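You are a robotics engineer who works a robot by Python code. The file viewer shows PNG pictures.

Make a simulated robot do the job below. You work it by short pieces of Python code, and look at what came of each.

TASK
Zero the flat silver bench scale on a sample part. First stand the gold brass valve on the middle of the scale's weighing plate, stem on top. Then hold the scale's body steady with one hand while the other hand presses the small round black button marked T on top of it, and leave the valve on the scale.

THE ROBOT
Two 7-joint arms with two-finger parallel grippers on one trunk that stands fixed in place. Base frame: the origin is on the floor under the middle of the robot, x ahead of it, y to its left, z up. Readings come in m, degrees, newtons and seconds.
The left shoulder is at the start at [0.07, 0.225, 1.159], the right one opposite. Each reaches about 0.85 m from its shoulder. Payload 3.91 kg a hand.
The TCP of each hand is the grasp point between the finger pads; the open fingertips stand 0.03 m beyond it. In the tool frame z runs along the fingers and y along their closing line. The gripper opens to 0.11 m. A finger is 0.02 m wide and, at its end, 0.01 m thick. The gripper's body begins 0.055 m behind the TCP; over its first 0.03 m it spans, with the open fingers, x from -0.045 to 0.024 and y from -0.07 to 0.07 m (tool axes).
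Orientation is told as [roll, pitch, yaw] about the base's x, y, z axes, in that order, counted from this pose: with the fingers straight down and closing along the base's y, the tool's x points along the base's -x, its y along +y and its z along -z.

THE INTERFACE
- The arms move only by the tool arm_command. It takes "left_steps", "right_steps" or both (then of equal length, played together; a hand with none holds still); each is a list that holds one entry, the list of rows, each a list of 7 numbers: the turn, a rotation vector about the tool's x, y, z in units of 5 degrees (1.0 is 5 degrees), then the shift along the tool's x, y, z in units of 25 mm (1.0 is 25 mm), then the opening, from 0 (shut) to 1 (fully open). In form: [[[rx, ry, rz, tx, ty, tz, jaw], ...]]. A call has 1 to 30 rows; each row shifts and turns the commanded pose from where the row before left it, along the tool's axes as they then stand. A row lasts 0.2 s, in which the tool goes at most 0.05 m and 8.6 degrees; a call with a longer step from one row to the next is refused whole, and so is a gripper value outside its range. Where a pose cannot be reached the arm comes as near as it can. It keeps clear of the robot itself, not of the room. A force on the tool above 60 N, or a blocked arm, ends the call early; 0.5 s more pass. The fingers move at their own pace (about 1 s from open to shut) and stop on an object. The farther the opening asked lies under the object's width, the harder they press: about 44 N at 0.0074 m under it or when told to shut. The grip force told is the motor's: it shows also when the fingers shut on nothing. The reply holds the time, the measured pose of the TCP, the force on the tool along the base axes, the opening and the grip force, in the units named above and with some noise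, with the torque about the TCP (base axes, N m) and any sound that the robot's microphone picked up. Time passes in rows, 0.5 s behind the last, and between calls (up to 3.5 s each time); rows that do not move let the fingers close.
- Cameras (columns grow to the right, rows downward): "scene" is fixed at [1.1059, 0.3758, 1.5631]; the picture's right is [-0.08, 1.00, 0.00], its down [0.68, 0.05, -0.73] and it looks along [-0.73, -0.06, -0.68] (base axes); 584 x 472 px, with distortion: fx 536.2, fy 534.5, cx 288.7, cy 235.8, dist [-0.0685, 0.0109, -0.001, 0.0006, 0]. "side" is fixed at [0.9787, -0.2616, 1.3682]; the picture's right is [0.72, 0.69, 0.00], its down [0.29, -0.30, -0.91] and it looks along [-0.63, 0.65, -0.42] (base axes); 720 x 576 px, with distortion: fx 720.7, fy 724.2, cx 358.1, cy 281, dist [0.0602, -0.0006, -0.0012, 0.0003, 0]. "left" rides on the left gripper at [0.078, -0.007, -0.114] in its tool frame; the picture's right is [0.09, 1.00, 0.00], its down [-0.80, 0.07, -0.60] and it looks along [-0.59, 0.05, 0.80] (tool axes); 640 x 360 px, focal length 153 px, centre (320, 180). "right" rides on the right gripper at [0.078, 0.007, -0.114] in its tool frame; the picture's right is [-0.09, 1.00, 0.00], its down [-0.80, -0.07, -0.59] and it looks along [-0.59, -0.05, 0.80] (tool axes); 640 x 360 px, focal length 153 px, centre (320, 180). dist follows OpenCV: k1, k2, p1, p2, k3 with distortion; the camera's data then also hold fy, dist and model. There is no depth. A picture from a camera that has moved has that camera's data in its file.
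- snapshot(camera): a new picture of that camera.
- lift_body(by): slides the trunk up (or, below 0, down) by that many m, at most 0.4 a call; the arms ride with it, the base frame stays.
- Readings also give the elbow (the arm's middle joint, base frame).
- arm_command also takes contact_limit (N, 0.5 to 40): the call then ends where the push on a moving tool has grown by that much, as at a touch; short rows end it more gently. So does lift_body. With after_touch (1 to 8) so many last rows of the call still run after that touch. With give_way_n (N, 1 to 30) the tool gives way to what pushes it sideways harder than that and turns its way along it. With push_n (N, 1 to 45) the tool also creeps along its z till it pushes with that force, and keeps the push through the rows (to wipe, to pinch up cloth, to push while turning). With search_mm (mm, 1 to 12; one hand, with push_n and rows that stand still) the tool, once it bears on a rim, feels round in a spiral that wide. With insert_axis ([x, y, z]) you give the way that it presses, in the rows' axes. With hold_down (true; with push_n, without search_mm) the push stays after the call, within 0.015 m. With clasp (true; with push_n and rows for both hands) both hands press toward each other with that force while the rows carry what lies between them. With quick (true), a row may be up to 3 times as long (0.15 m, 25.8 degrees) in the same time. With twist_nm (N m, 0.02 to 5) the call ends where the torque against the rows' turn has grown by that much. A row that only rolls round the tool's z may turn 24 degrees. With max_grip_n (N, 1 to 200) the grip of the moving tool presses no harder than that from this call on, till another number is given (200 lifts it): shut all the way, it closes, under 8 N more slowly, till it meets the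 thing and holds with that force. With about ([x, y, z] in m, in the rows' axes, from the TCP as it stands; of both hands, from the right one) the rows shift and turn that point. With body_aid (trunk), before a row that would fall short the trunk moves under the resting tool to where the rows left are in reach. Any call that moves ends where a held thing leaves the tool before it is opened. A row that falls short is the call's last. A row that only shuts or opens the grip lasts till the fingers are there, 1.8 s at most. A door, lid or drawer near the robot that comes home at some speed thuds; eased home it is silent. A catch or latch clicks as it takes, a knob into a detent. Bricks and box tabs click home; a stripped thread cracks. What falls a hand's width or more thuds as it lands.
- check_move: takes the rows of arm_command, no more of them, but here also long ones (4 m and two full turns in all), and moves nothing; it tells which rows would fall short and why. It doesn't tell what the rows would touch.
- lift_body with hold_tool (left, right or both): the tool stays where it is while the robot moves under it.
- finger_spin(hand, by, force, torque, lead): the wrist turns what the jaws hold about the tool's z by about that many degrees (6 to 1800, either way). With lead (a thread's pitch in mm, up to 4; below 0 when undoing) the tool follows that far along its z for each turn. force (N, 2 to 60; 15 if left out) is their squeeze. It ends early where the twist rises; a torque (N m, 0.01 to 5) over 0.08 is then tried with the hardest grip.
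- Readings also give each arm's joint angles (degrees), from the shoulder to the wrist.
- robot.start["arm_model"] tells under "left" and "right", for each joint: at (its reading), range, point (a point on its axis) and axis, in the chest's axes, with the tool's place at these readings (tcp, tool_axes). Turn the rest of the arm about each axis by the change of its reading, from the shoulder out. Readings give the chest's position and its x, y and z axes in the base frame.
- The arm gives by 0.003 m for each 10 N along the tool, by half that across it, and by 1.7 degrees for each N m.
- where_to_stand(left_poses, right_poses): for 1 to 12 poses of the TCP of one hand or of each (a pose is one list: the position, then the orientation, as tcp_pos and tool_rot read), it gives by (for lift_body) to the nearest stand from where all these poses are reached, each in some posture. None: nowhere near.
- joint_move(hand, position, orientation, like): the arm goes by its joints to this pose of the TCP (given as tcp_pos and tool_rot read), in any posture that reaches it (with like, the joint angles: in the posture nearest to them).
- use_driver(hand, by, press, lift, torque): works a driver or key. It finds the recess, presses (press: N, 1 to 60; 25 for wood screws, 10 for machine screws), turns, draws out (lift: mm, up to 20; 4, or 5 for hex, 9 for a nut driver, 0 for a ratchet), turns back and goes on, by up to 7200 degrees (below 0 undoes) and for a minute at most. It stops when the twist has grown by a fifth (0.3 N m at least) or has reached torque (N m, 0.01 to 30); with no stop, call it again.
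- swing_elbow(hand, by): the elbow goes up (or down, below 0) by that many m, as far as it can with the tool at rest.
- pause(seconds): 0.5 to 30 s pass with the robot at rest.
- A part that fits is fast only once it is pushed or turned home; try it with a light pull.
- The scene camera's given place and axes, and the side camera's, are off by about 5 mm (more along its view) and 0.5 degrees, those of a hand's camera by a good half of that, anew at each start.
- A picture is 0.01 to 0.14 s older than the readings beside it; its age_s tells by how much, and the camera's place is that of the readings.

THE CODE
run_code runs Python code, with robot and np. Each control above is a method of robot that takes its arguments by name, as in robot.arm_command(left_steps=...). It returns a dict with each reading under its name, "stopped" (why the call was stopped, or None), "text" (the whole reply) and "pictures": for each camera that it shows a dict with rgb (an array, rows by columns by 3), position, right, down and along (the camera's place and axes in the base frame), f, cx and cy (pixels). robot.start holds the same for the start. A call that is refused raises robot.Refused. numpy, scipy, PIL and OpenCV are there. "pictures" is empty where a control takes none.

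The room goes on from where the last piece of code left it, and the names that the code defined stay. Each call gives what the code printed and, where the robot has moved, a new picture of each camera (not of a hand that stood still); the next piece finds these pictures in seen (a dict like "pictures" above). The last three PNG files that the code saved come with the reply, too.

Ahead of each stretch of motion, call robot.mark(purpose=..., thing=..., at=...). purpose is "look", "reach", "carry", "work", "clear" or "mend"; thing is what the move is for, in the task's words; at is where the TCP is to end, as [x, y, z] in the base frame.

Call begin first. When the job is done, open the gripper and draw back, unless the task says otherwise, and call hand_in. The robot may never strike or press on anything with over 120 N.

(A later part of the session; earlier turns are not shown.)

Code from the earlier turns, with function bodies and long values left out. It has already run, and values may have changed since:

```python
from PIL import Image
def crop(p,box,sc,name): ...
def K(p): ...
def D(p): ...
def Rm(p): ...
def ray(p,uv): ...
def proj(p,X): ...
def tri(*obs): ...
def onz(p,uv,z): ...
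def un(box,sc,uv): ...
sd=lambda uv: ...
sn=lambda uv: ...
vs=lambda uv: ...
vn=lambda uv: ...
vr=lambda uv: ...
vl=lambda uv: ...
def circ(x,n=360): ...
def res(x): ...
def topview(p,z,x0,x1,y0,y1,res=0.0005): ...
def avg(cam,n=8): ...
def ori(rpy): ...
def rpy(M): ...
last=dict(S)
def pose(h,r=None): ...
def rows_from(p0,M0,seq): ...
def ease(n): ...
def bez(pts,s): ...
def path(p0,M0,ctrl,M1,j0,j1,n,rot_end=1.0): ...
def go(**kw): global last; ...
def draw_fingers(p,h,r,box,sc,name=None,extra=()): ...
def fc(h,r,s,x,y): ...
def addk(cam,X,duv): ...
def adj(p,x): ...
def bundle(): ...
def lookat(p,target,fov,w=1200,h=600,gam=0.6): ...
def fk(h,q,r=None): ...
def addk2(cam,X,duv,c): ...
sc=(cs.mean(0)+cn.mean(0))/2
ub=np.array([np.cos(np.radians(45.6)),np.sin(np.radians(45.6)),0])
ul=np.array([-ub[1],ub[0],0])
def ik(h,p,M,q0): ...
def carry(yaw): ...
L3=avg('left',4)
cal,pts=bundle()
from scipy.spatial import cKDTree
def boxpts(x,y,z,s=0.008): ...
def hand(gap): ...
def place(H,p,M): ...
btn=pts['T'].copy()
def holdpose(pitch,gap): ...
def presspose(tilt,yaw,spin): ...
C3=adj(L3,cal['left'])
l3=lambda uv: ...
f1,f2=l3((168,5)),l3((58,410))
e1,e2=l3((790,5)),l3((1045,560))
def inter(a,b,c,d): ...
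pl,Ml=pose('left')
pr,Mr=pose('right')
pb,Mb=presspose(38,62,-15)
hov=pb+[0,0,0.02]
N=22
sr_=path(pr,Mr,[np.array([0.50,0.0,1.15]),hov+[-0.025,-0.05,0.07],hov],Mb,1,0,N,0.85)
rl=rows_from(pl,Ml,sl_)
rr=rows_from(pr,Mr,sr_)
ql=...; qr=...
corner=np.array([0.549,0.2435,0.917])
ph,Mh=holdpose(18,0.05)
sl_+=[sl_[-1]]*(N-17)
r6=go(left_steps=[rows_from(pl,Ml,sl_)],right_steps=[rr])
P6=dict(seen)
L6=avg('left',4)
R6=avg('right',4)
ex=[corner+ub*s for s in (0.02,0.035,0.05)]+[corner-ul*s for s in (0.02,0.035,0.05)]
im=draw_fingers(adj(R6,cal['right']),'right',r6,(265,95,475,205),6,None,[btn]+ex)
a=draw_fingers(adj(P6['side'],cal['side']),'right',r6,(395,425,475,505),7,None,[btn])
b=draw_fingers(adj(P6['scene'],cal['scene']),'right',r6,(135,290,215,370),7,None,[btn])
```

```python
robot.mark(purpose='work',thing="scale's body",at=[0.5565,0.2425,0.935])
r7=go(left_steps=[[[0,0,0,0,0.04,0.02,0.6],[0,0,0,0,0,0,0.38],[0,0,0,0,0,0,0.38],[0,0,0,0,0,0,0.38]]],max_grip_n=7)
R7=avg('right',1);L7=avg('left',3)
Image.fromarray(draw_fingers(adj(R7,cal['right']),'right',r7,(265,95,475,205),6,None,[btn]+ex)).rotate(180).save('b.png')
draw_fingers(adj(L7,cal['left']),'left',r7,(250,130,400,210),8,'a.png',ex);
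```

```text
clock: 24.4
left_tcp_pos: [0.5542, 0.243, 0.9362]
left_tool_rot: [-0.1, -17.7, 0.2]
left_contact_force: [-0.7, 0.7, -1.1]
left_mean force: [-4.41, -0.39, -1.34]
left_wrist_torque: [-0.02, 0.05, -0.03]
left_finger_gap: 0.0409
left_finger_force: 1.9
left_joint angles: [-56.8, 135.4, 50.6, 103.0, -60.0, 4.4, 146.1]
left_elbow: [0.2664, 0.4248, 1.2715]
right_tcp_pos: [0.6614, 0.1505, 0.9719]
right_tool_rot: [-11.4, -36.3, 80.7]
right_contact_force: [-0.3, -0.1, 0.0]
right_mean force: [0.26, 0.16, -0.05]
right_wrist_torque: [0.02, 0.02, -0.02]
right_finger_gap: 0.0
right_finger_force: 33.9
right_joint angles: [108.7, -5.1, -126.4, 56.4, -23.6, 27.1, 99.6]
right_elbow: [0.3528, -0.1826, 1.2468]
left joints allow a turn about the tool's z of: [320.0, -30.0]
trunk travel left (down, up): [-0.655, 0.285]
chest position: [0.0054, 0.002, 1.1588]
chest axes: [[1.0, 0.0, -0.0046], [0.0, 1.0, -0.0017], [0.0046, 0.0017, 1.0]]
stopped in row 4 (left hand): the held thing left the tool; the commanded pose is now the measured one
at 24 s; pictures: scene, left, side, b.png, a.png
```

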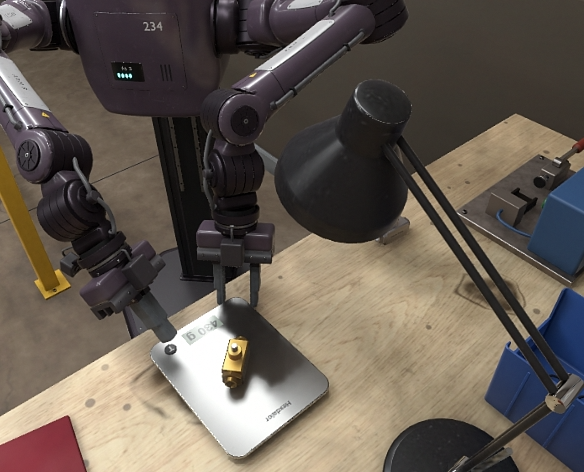

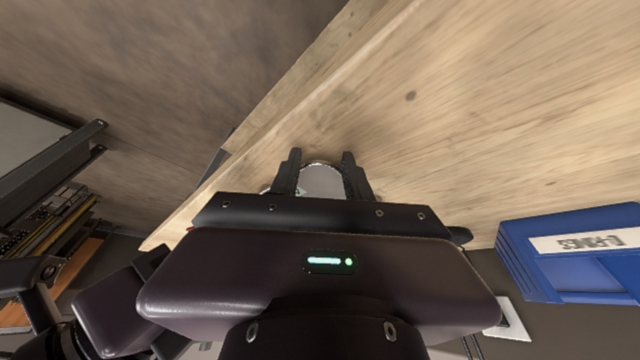

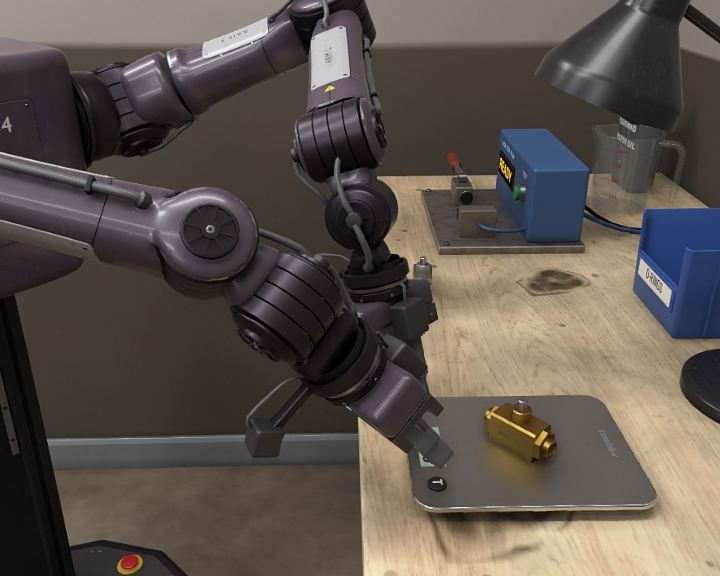

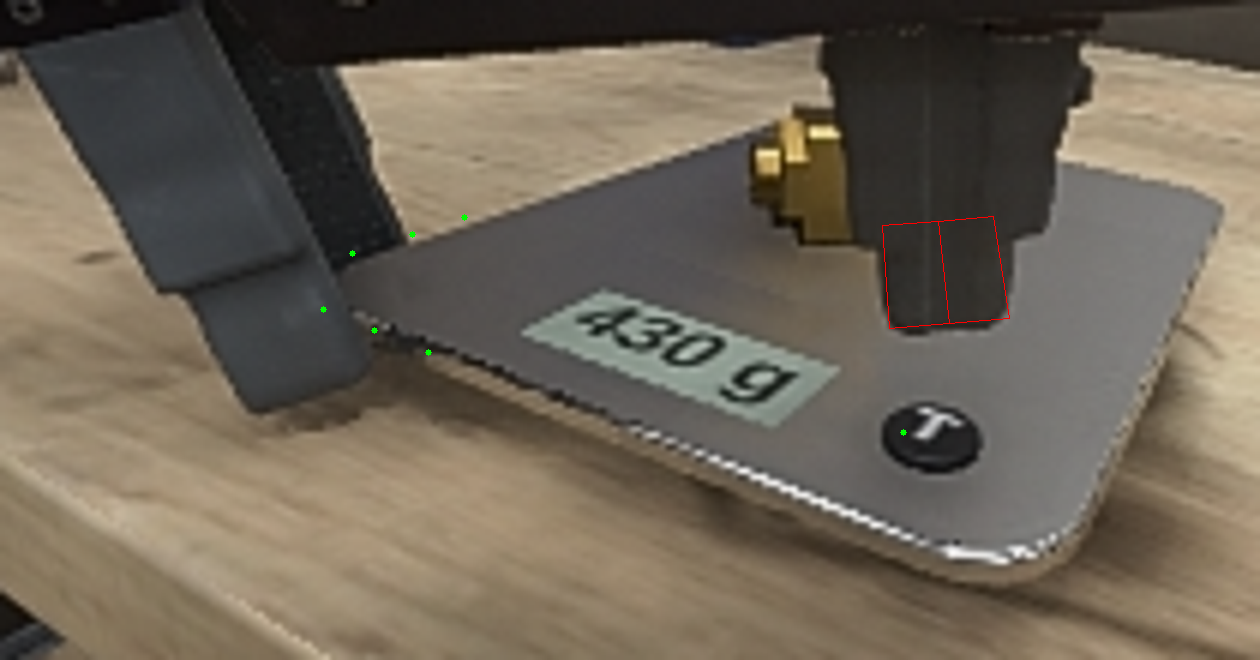

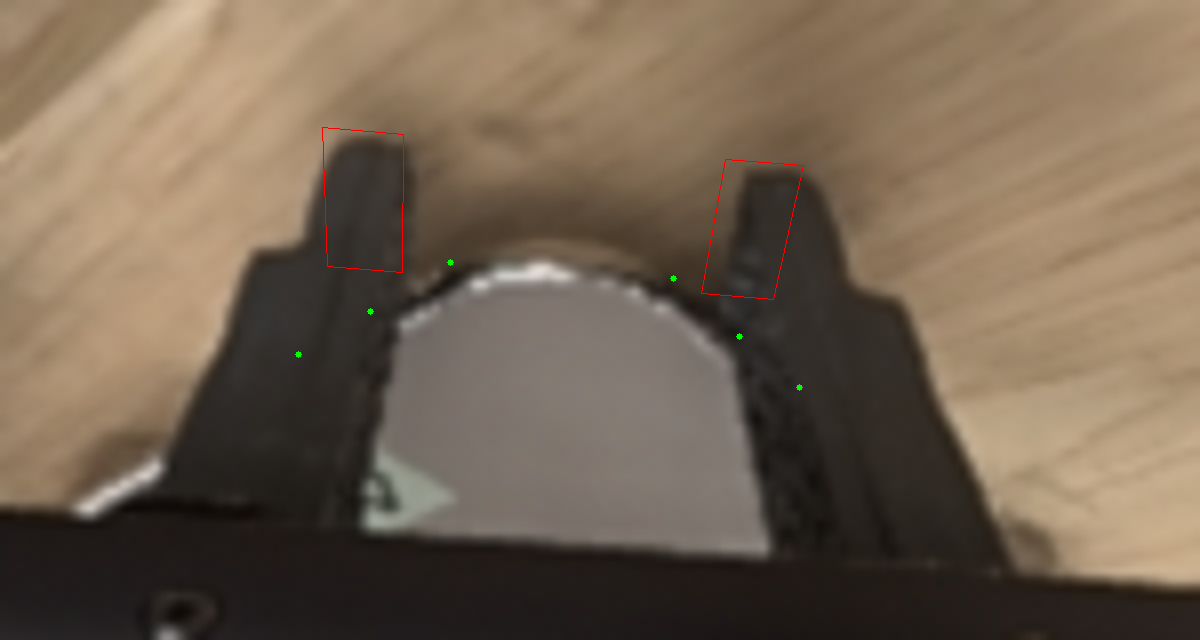

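```python
robot.mark(purpose='work',thing="scale's body",at=[0.5545,0.243,0.936])
JH=0.31
r8=go(left_steps=[[[0,0,0,0,0,0,JH]]*4],max_grip_n=4)
R8=avg('right',1);L8=avg('left',3)
Image.fromarray(draw_fingers(adj(R8,cal['right']),'right',r8,(265,95,475,205),6,None,[btn]+ex)).rotate(180).save('b.png')
draw_fingers(adj(L8,cal['left']),'left',r8,(250,130,400,210),8,'a.png',ex);
```

```text
clock: 25.8
left_tcp_pos: [0.5539, 0.242, 0.9347]
left_tool_rot: [-0.2, -17.6, 0.2]
left_contact_force: [-3.2, -0.4, -0.5]
left_mean force: [-2.45, 0.22, 0.23]
left_wrist_torque: [-0.01, 0.1, 0.0]
left_finger_gap: 0.0357
left_finger_force: 3.1
left_joint angles: [-56.8, 135.3, 50.6, 103.2, -59.9, 4.3, 146.1]
left_elbow: [0.2664, 0.4248, 1.2715]
right_tcp_pos: [0.6612, 0.1503, 0.9722]
right_tool_rot: [-11.4, -36.3, 80.7]
right_contact_force: [-0.3, 0.1, 0.5]
right_mean force: [0.16, 0.02, 0.22]
right_wrist_torque: [0.0, 0.06, -0.01]
right_finger_gap: 0.0
right_finger_force: 33.4
right_joint angles: [108.8, -5.0, -126.4, 56.3, -23.6, 27.2, 99.6]
right_elbow: [0.3528, -0.1826, 1.2468]
left joints allow a turn about the tool's z of: [320.0, -30.0]
trunk travel left (down, up): [-0.655, 0.285]
chest position: [0.0051, 0.0019, 1.1588]
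chest axes: [[1.0, 0.0, -0.0044], [0.0, 1.0, -0.0016], [0.0044, 0.0016, 1.0]]
at 26 s; pictures: scene, left, side, b.png, a.png
```

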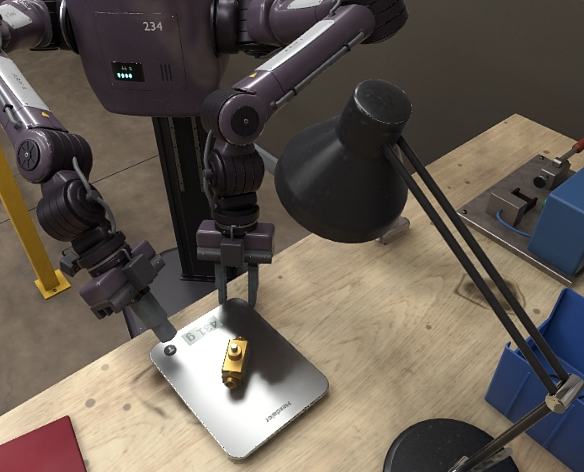

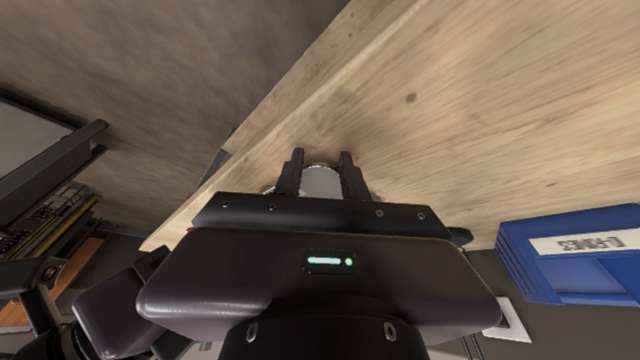

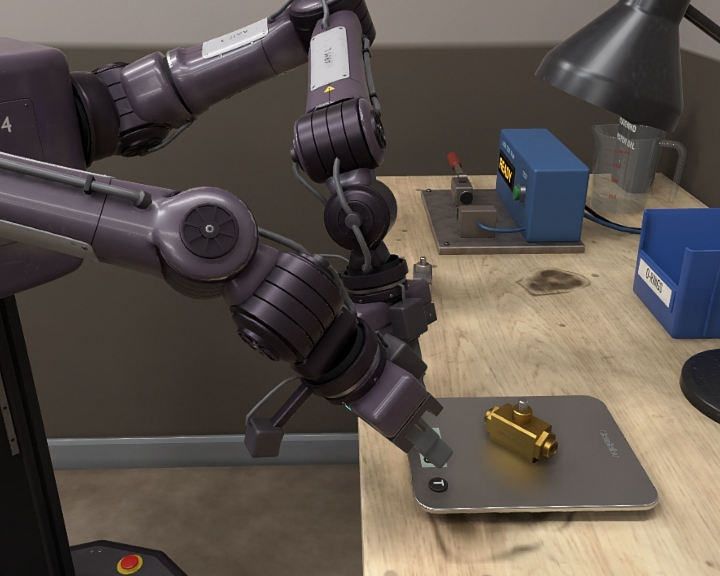

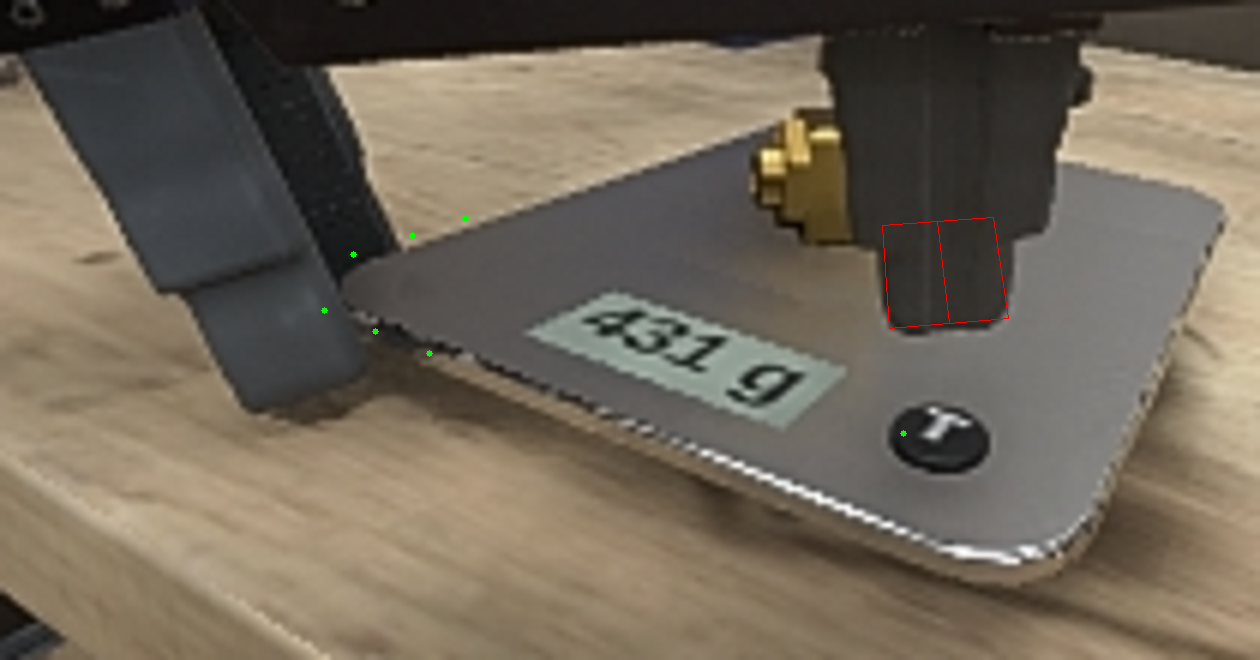

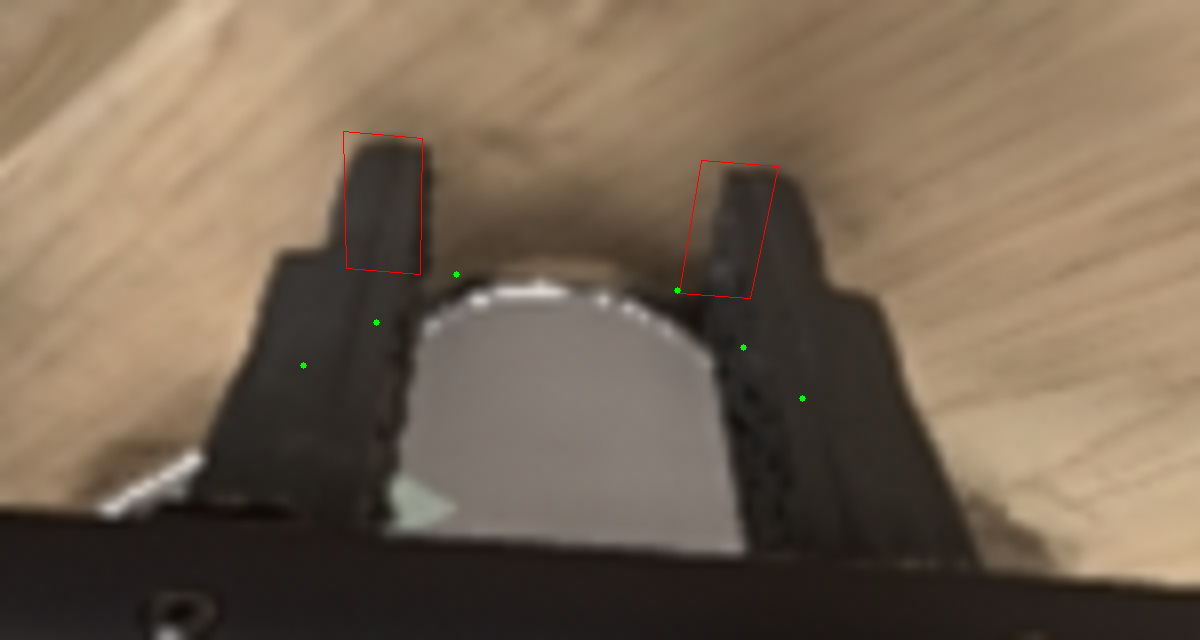

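```python
r9=robot.pause(seconds=1.5);last=r9
print({k:v for k,v in r9.items() if k.startswith('left_')})
R9=avg('right',1);S9=avg('side',3);N9=avg('scene',3)
Image.fromarray(draw_fingers(adj(R9,cal['right']),'right',r9,(265,95,475,205),6,None,[btn]+ex)).rotate(180).save('b.png')
a=draw_fingers(adj(S9,cal['side']),'right',r9,(395,425,475,505),7,None,[btn])
b=draw_fingers(adj(N9,cal['scene']),'right',r9,(135,290,215,370),7,None,[btn])
Image.fromarray(np.hstack([a,b])).save('c.png')
```

```text
{'left_tcp_pos': [0.5539, 0.242, 0.9347], 'left_tool_rot': [-0.2, -17.6, 0.2], 'left_contact_force': [-3.6, -1.4, -0.6], 'left_mean force': [-3.58, -0.3, -0.11], 'left_wrist_torque': [0.0, 0.1, -0.01], 'left_finger_gap': 0.0357, 'left_finger_force': 3.6, 'left_joint angles': [-56.8, 135.3, 50.6, 103.2, -59.9, 4.4, 146.1], 'left_elbow': [0.2664, 0.4248, 1.2715]}
at 27 s; pictures: scene, side, b.png, c.png
```

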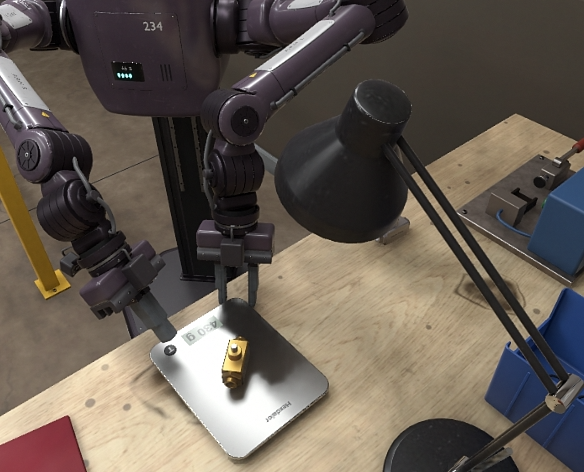

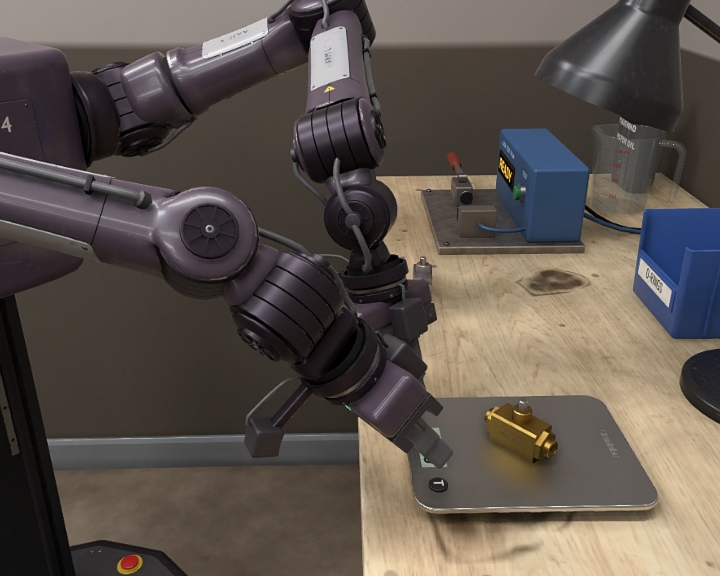

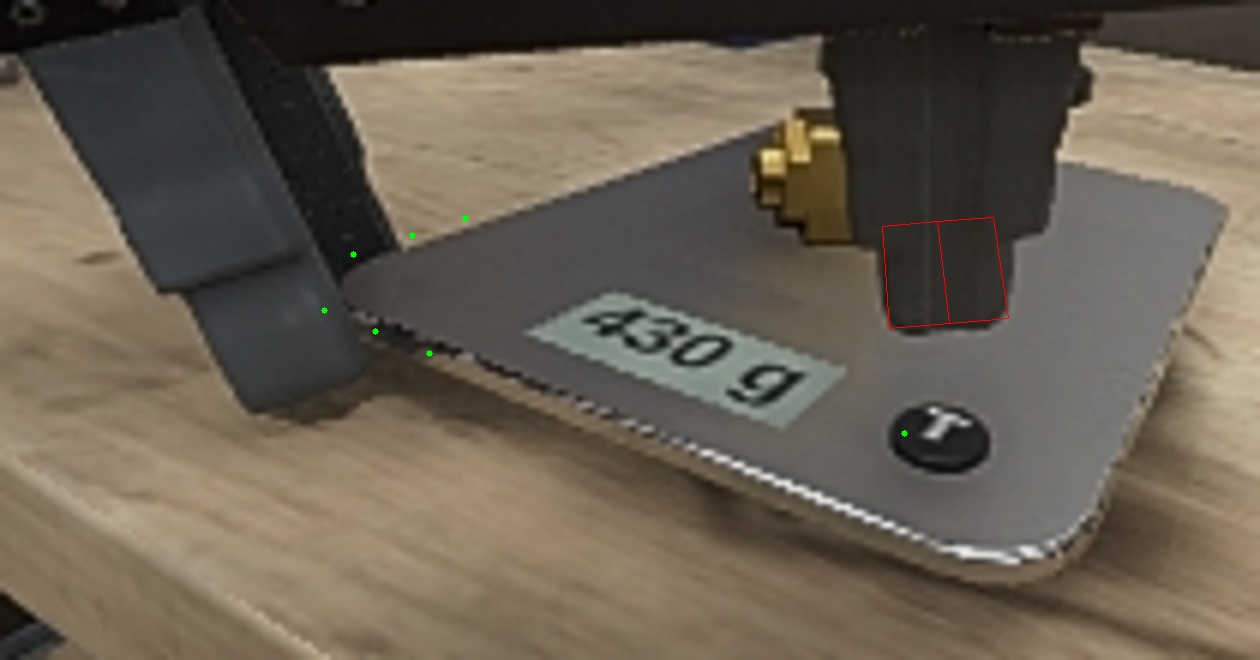

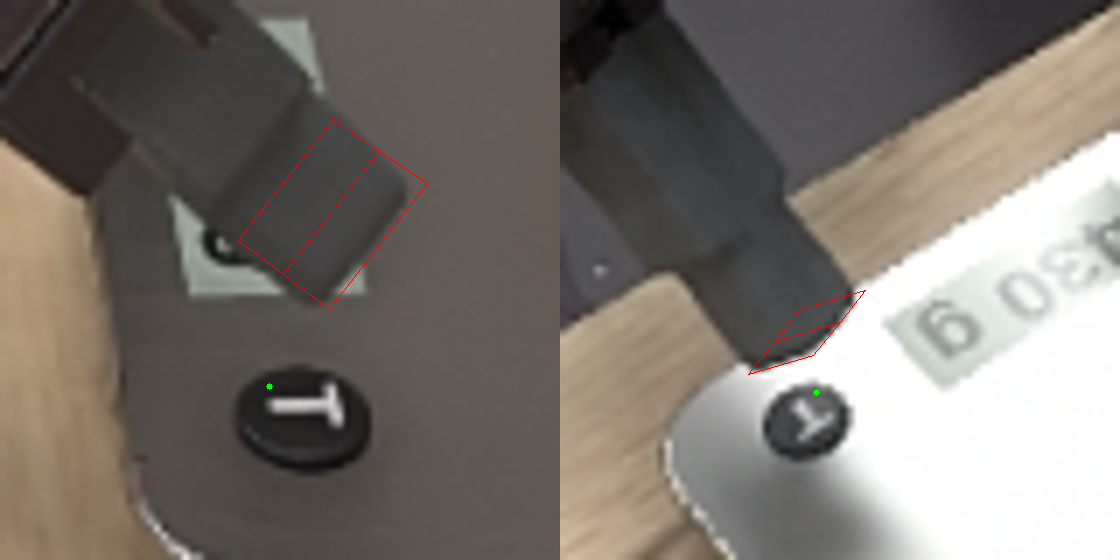

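```python
Cs=adj(S9,cal['side']);Cn=adj(N9,cal['scene'])
b1=onz(Cs,proj(Cs,btn)[0]+np.array([35,23])/7,btn[2]);b2=onz(Cn,proj(Cn,btn)[0]+np.array([-9,24])/7,btn[2])
btn0=btn.copy();btn=(b1+b2)/2;print(b1,b2,btn-btn0)
pb,Mb=presspose(38,62,-15)
pr,Mr=pose('right')
seq=path(pr,Mr,[pb+[0,0,0.012],pb+[0,0,0.003]],Mr,0,0,5)+[(pb+[0,0,0.003-0.001*i],Mr,0) for i in range(1,13)]
rw=rows_from(pr,Mr,seq)
up=lambda d:[0,0,0,*map(float,Mr.T@np.array([0,0,d])/0.025),0]
rw+=[up(0),up(0.004),up(0.009),up(0.007)]
robot.mark(purpose='work',thing='small round black button marked T',at=pb.tolist())
r10=go(right_steps=[rw],contact_limit=6.5,after_touch=4)
R10=avg('right',1)
Image.fromarray(draw_fingers(adj(R10,cal['right']),'right',r10,(265,95,475,205),6,None,[btn])).rotate(180).save('b.png')
```

```text
[0.6703 0.1622 0.9196] [0.6704 0.1621 0.9196] [ 0.006  -0.0004  0.    ]
clock: 31.7
left_tcp_pos: [0.5537, 0.2419, 0.9344]
left_tool_rot: [-0.4, -17.4, 0.3]
left_contact_force: [-2.5, -0.6, 0.5]
left_wrist_torque: [0.01, 0.08, -0.01]
left_finger_gap: 0.0343
left_finger_force: 0.5
left_joint angles: [-56.8, 135.4, 50.6, 103.0, -60.1, 4.9, 146.1]
left_elbow: [0.2661, 0.4248, 1.2719]
right_tcp_pos: [0.669, 0.1492, 0.9677]
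right_tool_rot: [-11.7, -36.4, 80.6]
right_contact_force: [-0.9, 0.1, -0.1]
right_wrist_torque: [0.02, -0.02, -0.04]
right_finger_gap: 0.0
right_finger_force: 33.6
right_joint angles: [106.2, -5.6, -123.7, 52.4, -26.8, 27.4, 95.5]
right_elbow: [0.3577, -0.179, 1.2307]
right joints allow a turn about the tool's z of: [160.0, -290.0]
a touch in row 13; it went on from row 18
trunk travel left (down, up): [-0.654, 0.286]
chest position: [0.006, 0.0023, 1.1584]
chest axes: [[1.0, 0.0, -0.0044], [0.0, 1.0, -0.0016], [0.0044, 0.0016, 1.0]]
heard: click
at 32 s; pictures: scene, right, side, b.png
```

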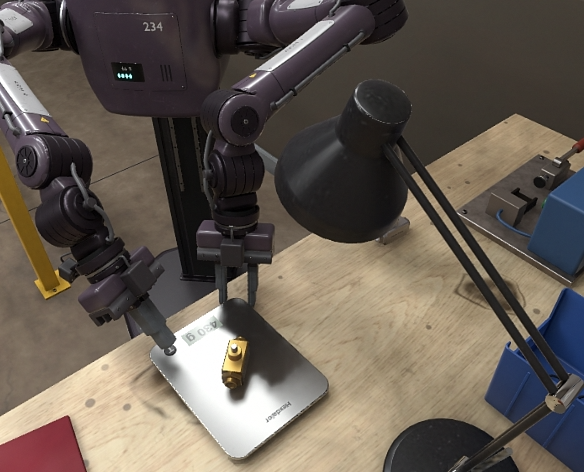

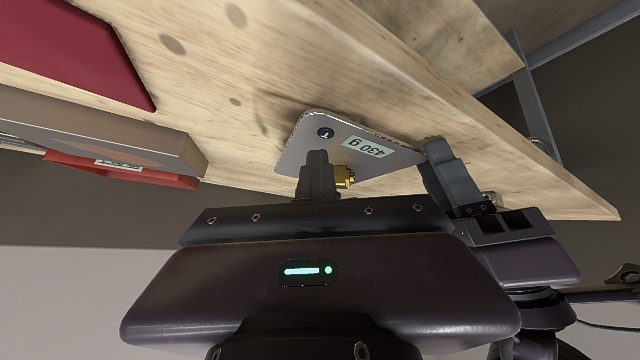

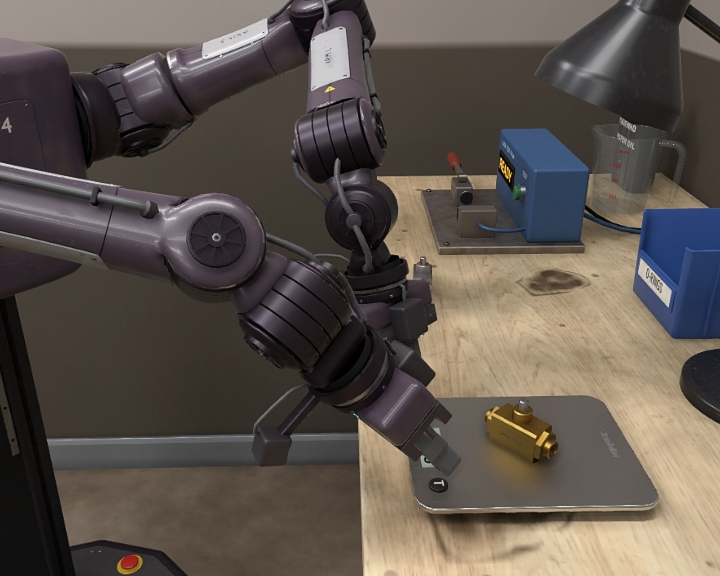

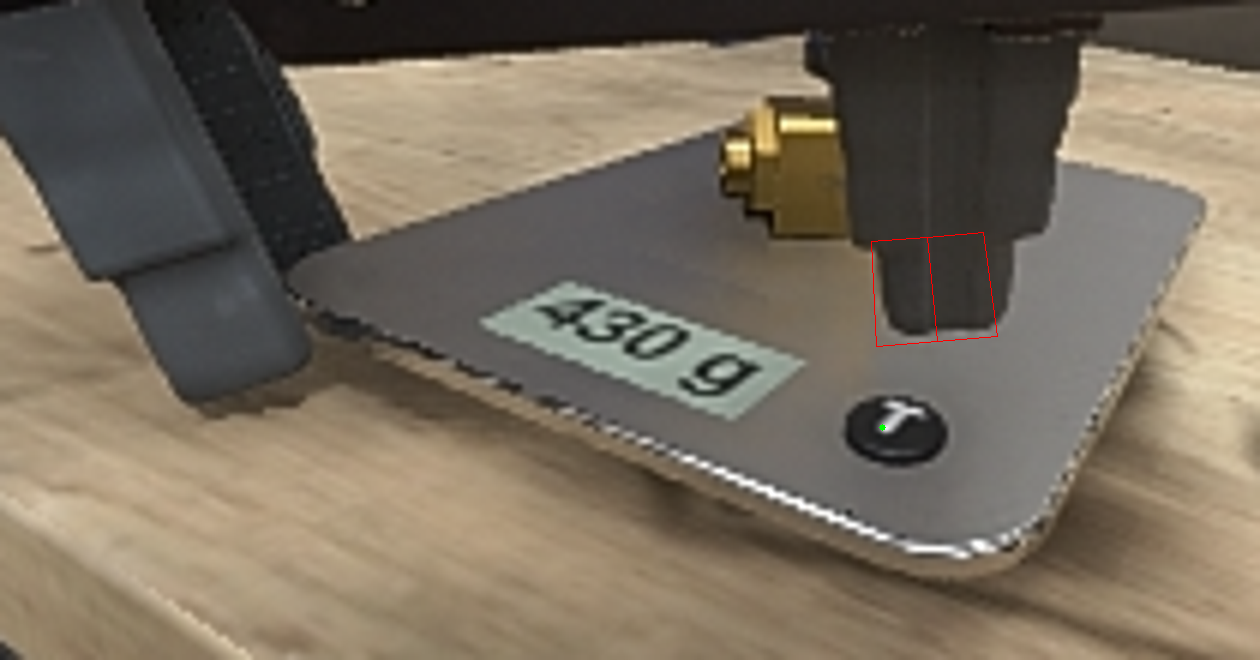

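```python
r11=robot.pause(seconds=2);last=r11;print(r11['text'])
R11=avg('right',1)
Image.fromarray(draw_fingers(adj(R11,cal['right']),'right',r11,(265,95,475,205),6,None,[btn])).rotate(180).save('b.png')
```

```text
clock: 33.7
left_tcp_pos: [0.5538, 0.2419, 0.9344]
left_tool_rot: [-0.4, -17.4, 0.3]
left_contact_force: [-3.0, 0.2, -0.6]
left_mean force: [-2.77, 0.29, -0.11]
left_wrist_torque: [-0.04, 0.07, 0.02]
left_finger_gap: 0.0343
left_finger_force: 0.7
left_joint angles: [-56.8, 135.4, 50.6, 103.0, -60.1, 4.9, 146.1]
left_elbow: [0.2661, 0.4248, 1.2719]
right_tcp_pos: [0.669, 0.1495, 0.9673]
right_tool_rot: [-11.7, -36.4, 80.6]
right_contact_force: [0.9, -0.3, 0.2]
right_mean force: [0.04, 0.1, 0.13]
right_wrist_torque: [0.0, 0.02, -0.04]
right_finger_gap: 0.0
right_finger_force: 33.3
right_joint angles: [106.1, -5.6, -123.7, 52.4, -26.7, 27.4, 95.5]
right_elbow: [0.3577, -0.179, 1.2307]
trunk travel left (down, up): [-0.654, 0.286]
chest position: [0.0061, 0.0023, 1.1585]
chest axes: [[1.0, 0.0, -0.0045], [0.0, 1.0, -0.0016], [0.0045, 0.0016, 1.0]]
at 34 s; pictures: scene, side, b.png
```

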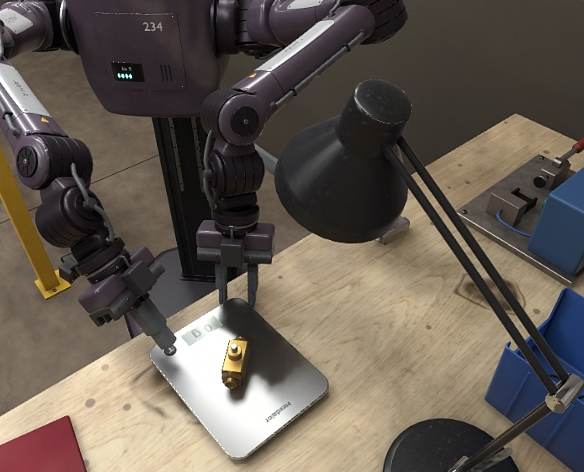

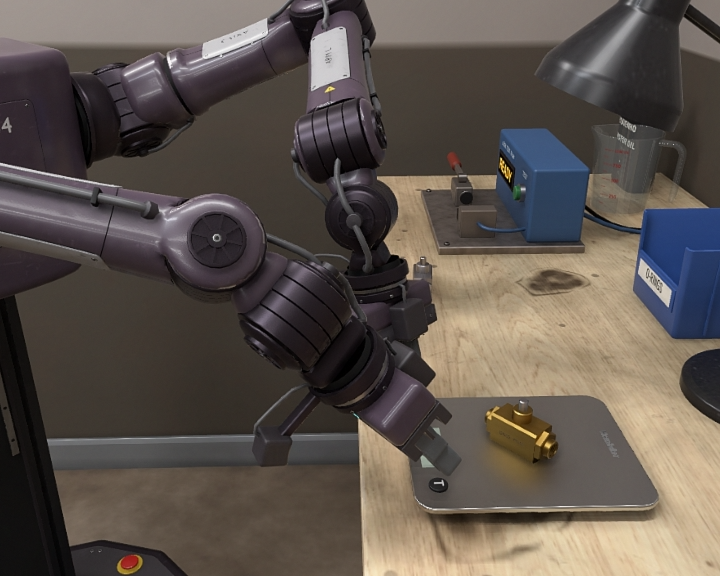

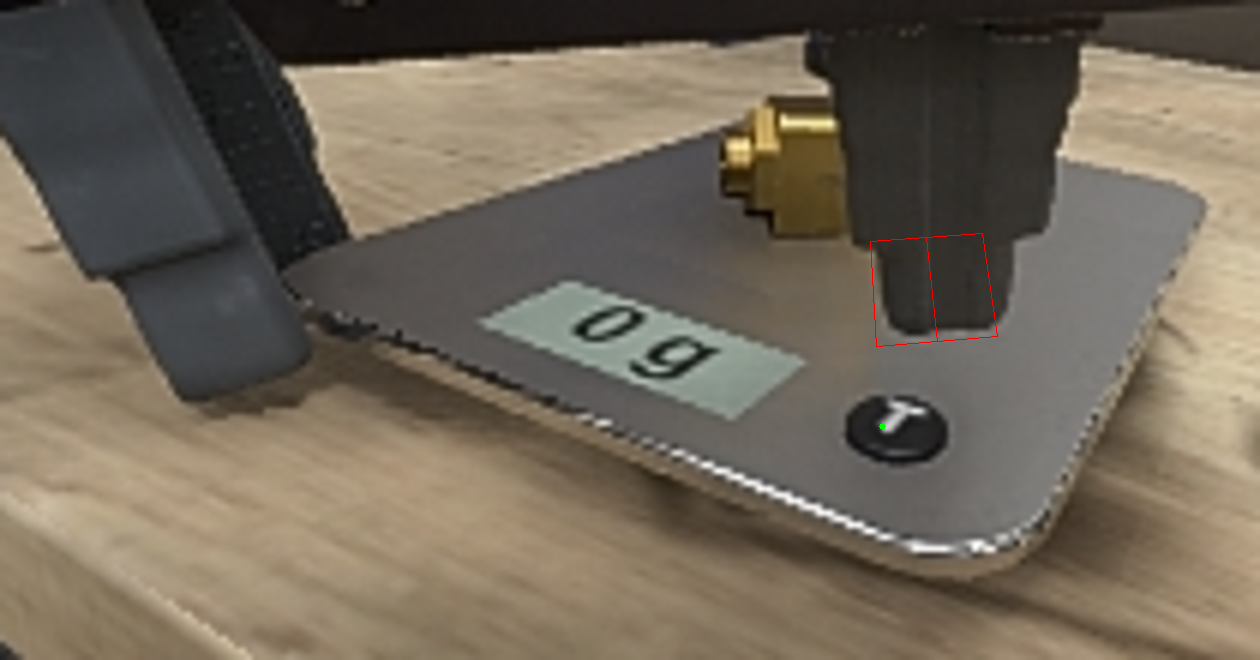

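```python
pl,Ml=pose('left');pr,Mr=pose('right')
el=np.array([0.47,0.27,1.05]);er=np.array([0.585,0.02,1.08])
sl_=path(pl,Ml,[pl+[-0.04,0,0.02],el],Ml,0.42,1,12,0.6)
sr_=path(pr,Mr,[pr+[-0.02,-0.04,0.06],er],Mr,0,1,12)
rl=rows_from(pl,Ml,sl_);rr=rows_from(pr,Mr,sr_)
t=robot.check_move(left_steps=[rl],right_steps=[rr])['text'];print(t)
cl=min(cKDTree(place(hand(ja*.11),a,A_)).query(place(hand(jb*.11),b,B_))[0].min() for (a,A_,ja),(b,B_,jb) in zip(sl_,sr_));print(cl)
if 'every row' in t and cl>0.02:
    robot.mark(purpose='clear',thing='flat silver bench scale',at=el.tolist())
    r12=go(left_steps=[rl],right_steps=[rr])
    F=avg('side',2);G=avg('scene',2)
    crop(F,(390,370,690,550),4,'a.png')
    a=topview(adj(F,cal['side']),0.917,0.53,0.84,0.11,0.42);b=topview(adj(G,cal['scene']),0.917,0.53,0.84,0.11,0.42)
    Image.fromarray(np.hstack([a,b])).save('b.png')
```

```text
every row is in reach
0.035977593704358386
clock: 36.6
left_tcp_pos: [0.4685, 0.2694, 1.0493]
left_tool_rot: [-0.3, -17.7, 0.3]
left_contact_force: [0.3, 0.6, -0.8]
left_wrist_torque: [0.01, 0.02, -0.01]
left_finger_gap: 0.1098
left_finger_force: 0.1
left_joint angles: [-28.1, 124.9, 44.4, 119.8, -71.8, 16.8, 148.0]
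left_elbow: [0.1681, 0.462, 1.3134]
right_tcp_pos: [0.5851, 0.0221, 1.0803]
right_tool_rot: [-11.6, -36.4, 80.8]
right_contact_force: [-0.5, -0.8, 0.0]
right_wrist_torque: [-0.02, -0.01, 0.02]
right_finger_gap: 0.1078
right_finger_force: 0.0
right_joint angles: [127.4, 24.9, -119.5, 92.1, -34.2, 24.9, 96.7]
right_elbow: [0.2986, -0.3338, 1.3206]
left joints allow a turn about the tool's z of: [330.0, -20.0]
right joints allow a turn about the tool's z of: [90.0, -290.0]
trunk travel left (down, up): [-0.654, 0.286]
chest position: [0.0045, 0.0004, 1.1592]
chest axes: [[1.0, 0.0, -0.004], [0.0, 1.0, -0.0008], [0.004, 0.0008, 1.0]]
at 37 s; pictures: scene, right, left, side, a.png, b.png
```

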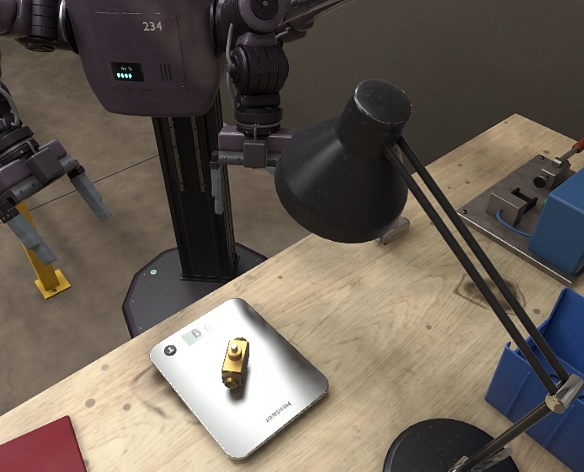

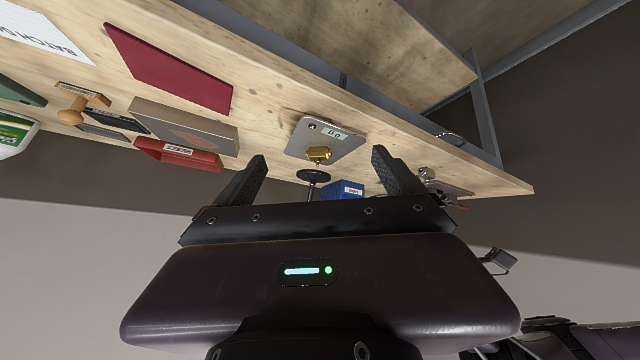

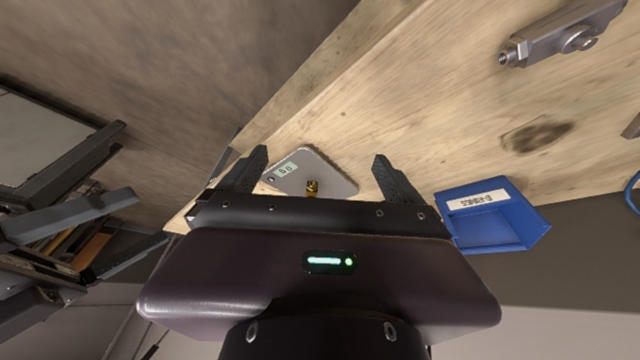

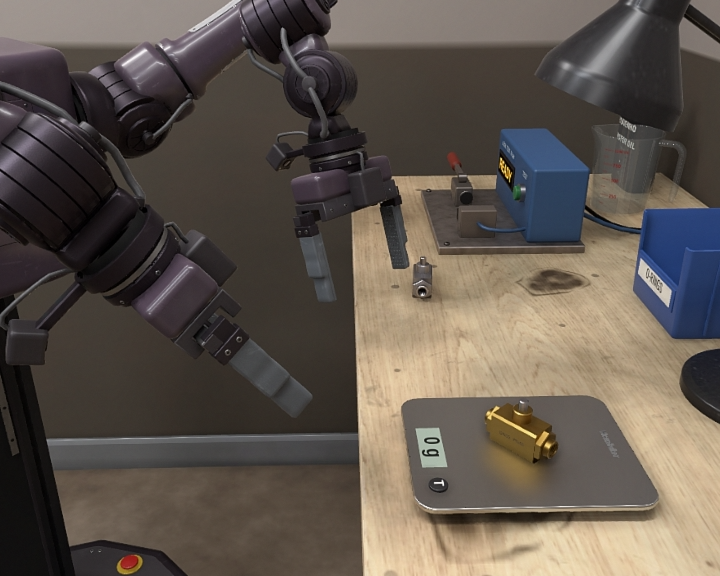

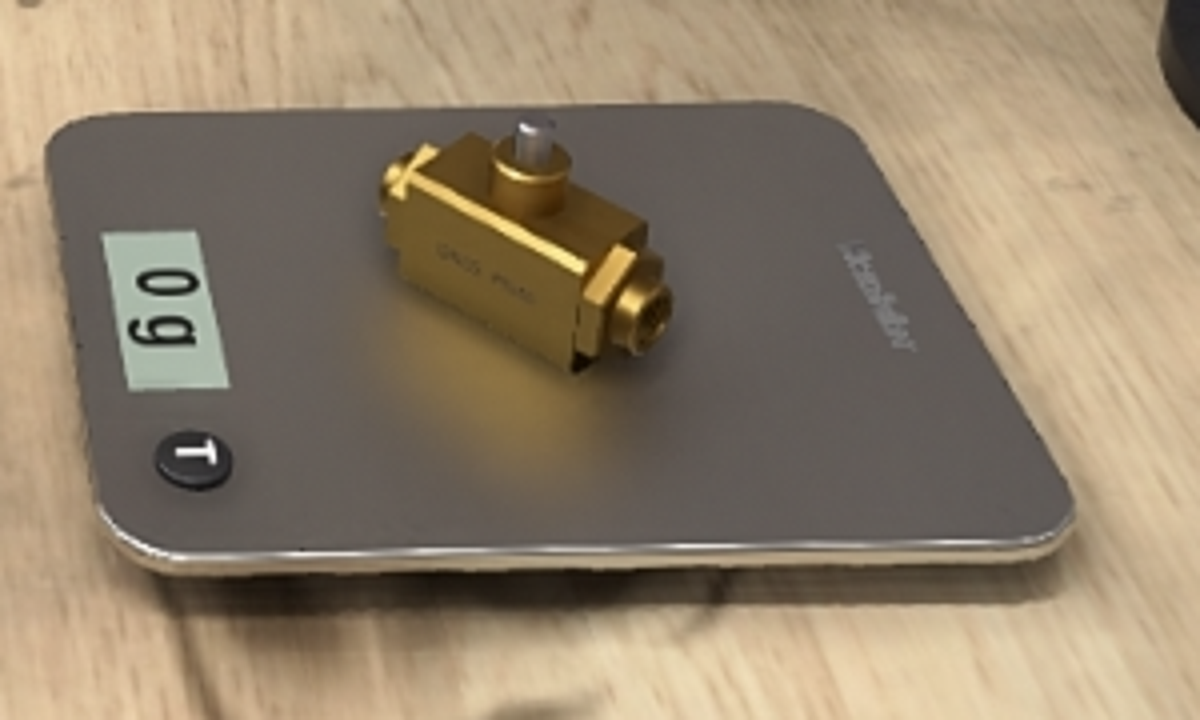

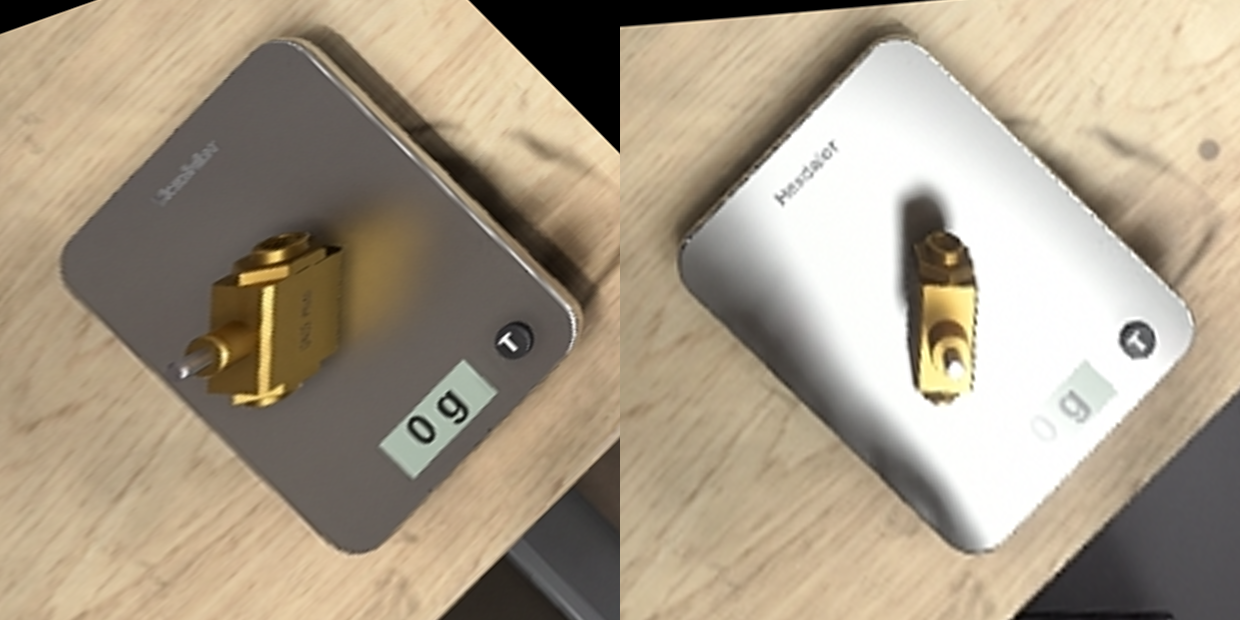

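Request:
hand_in()

```text
Handed in.
```

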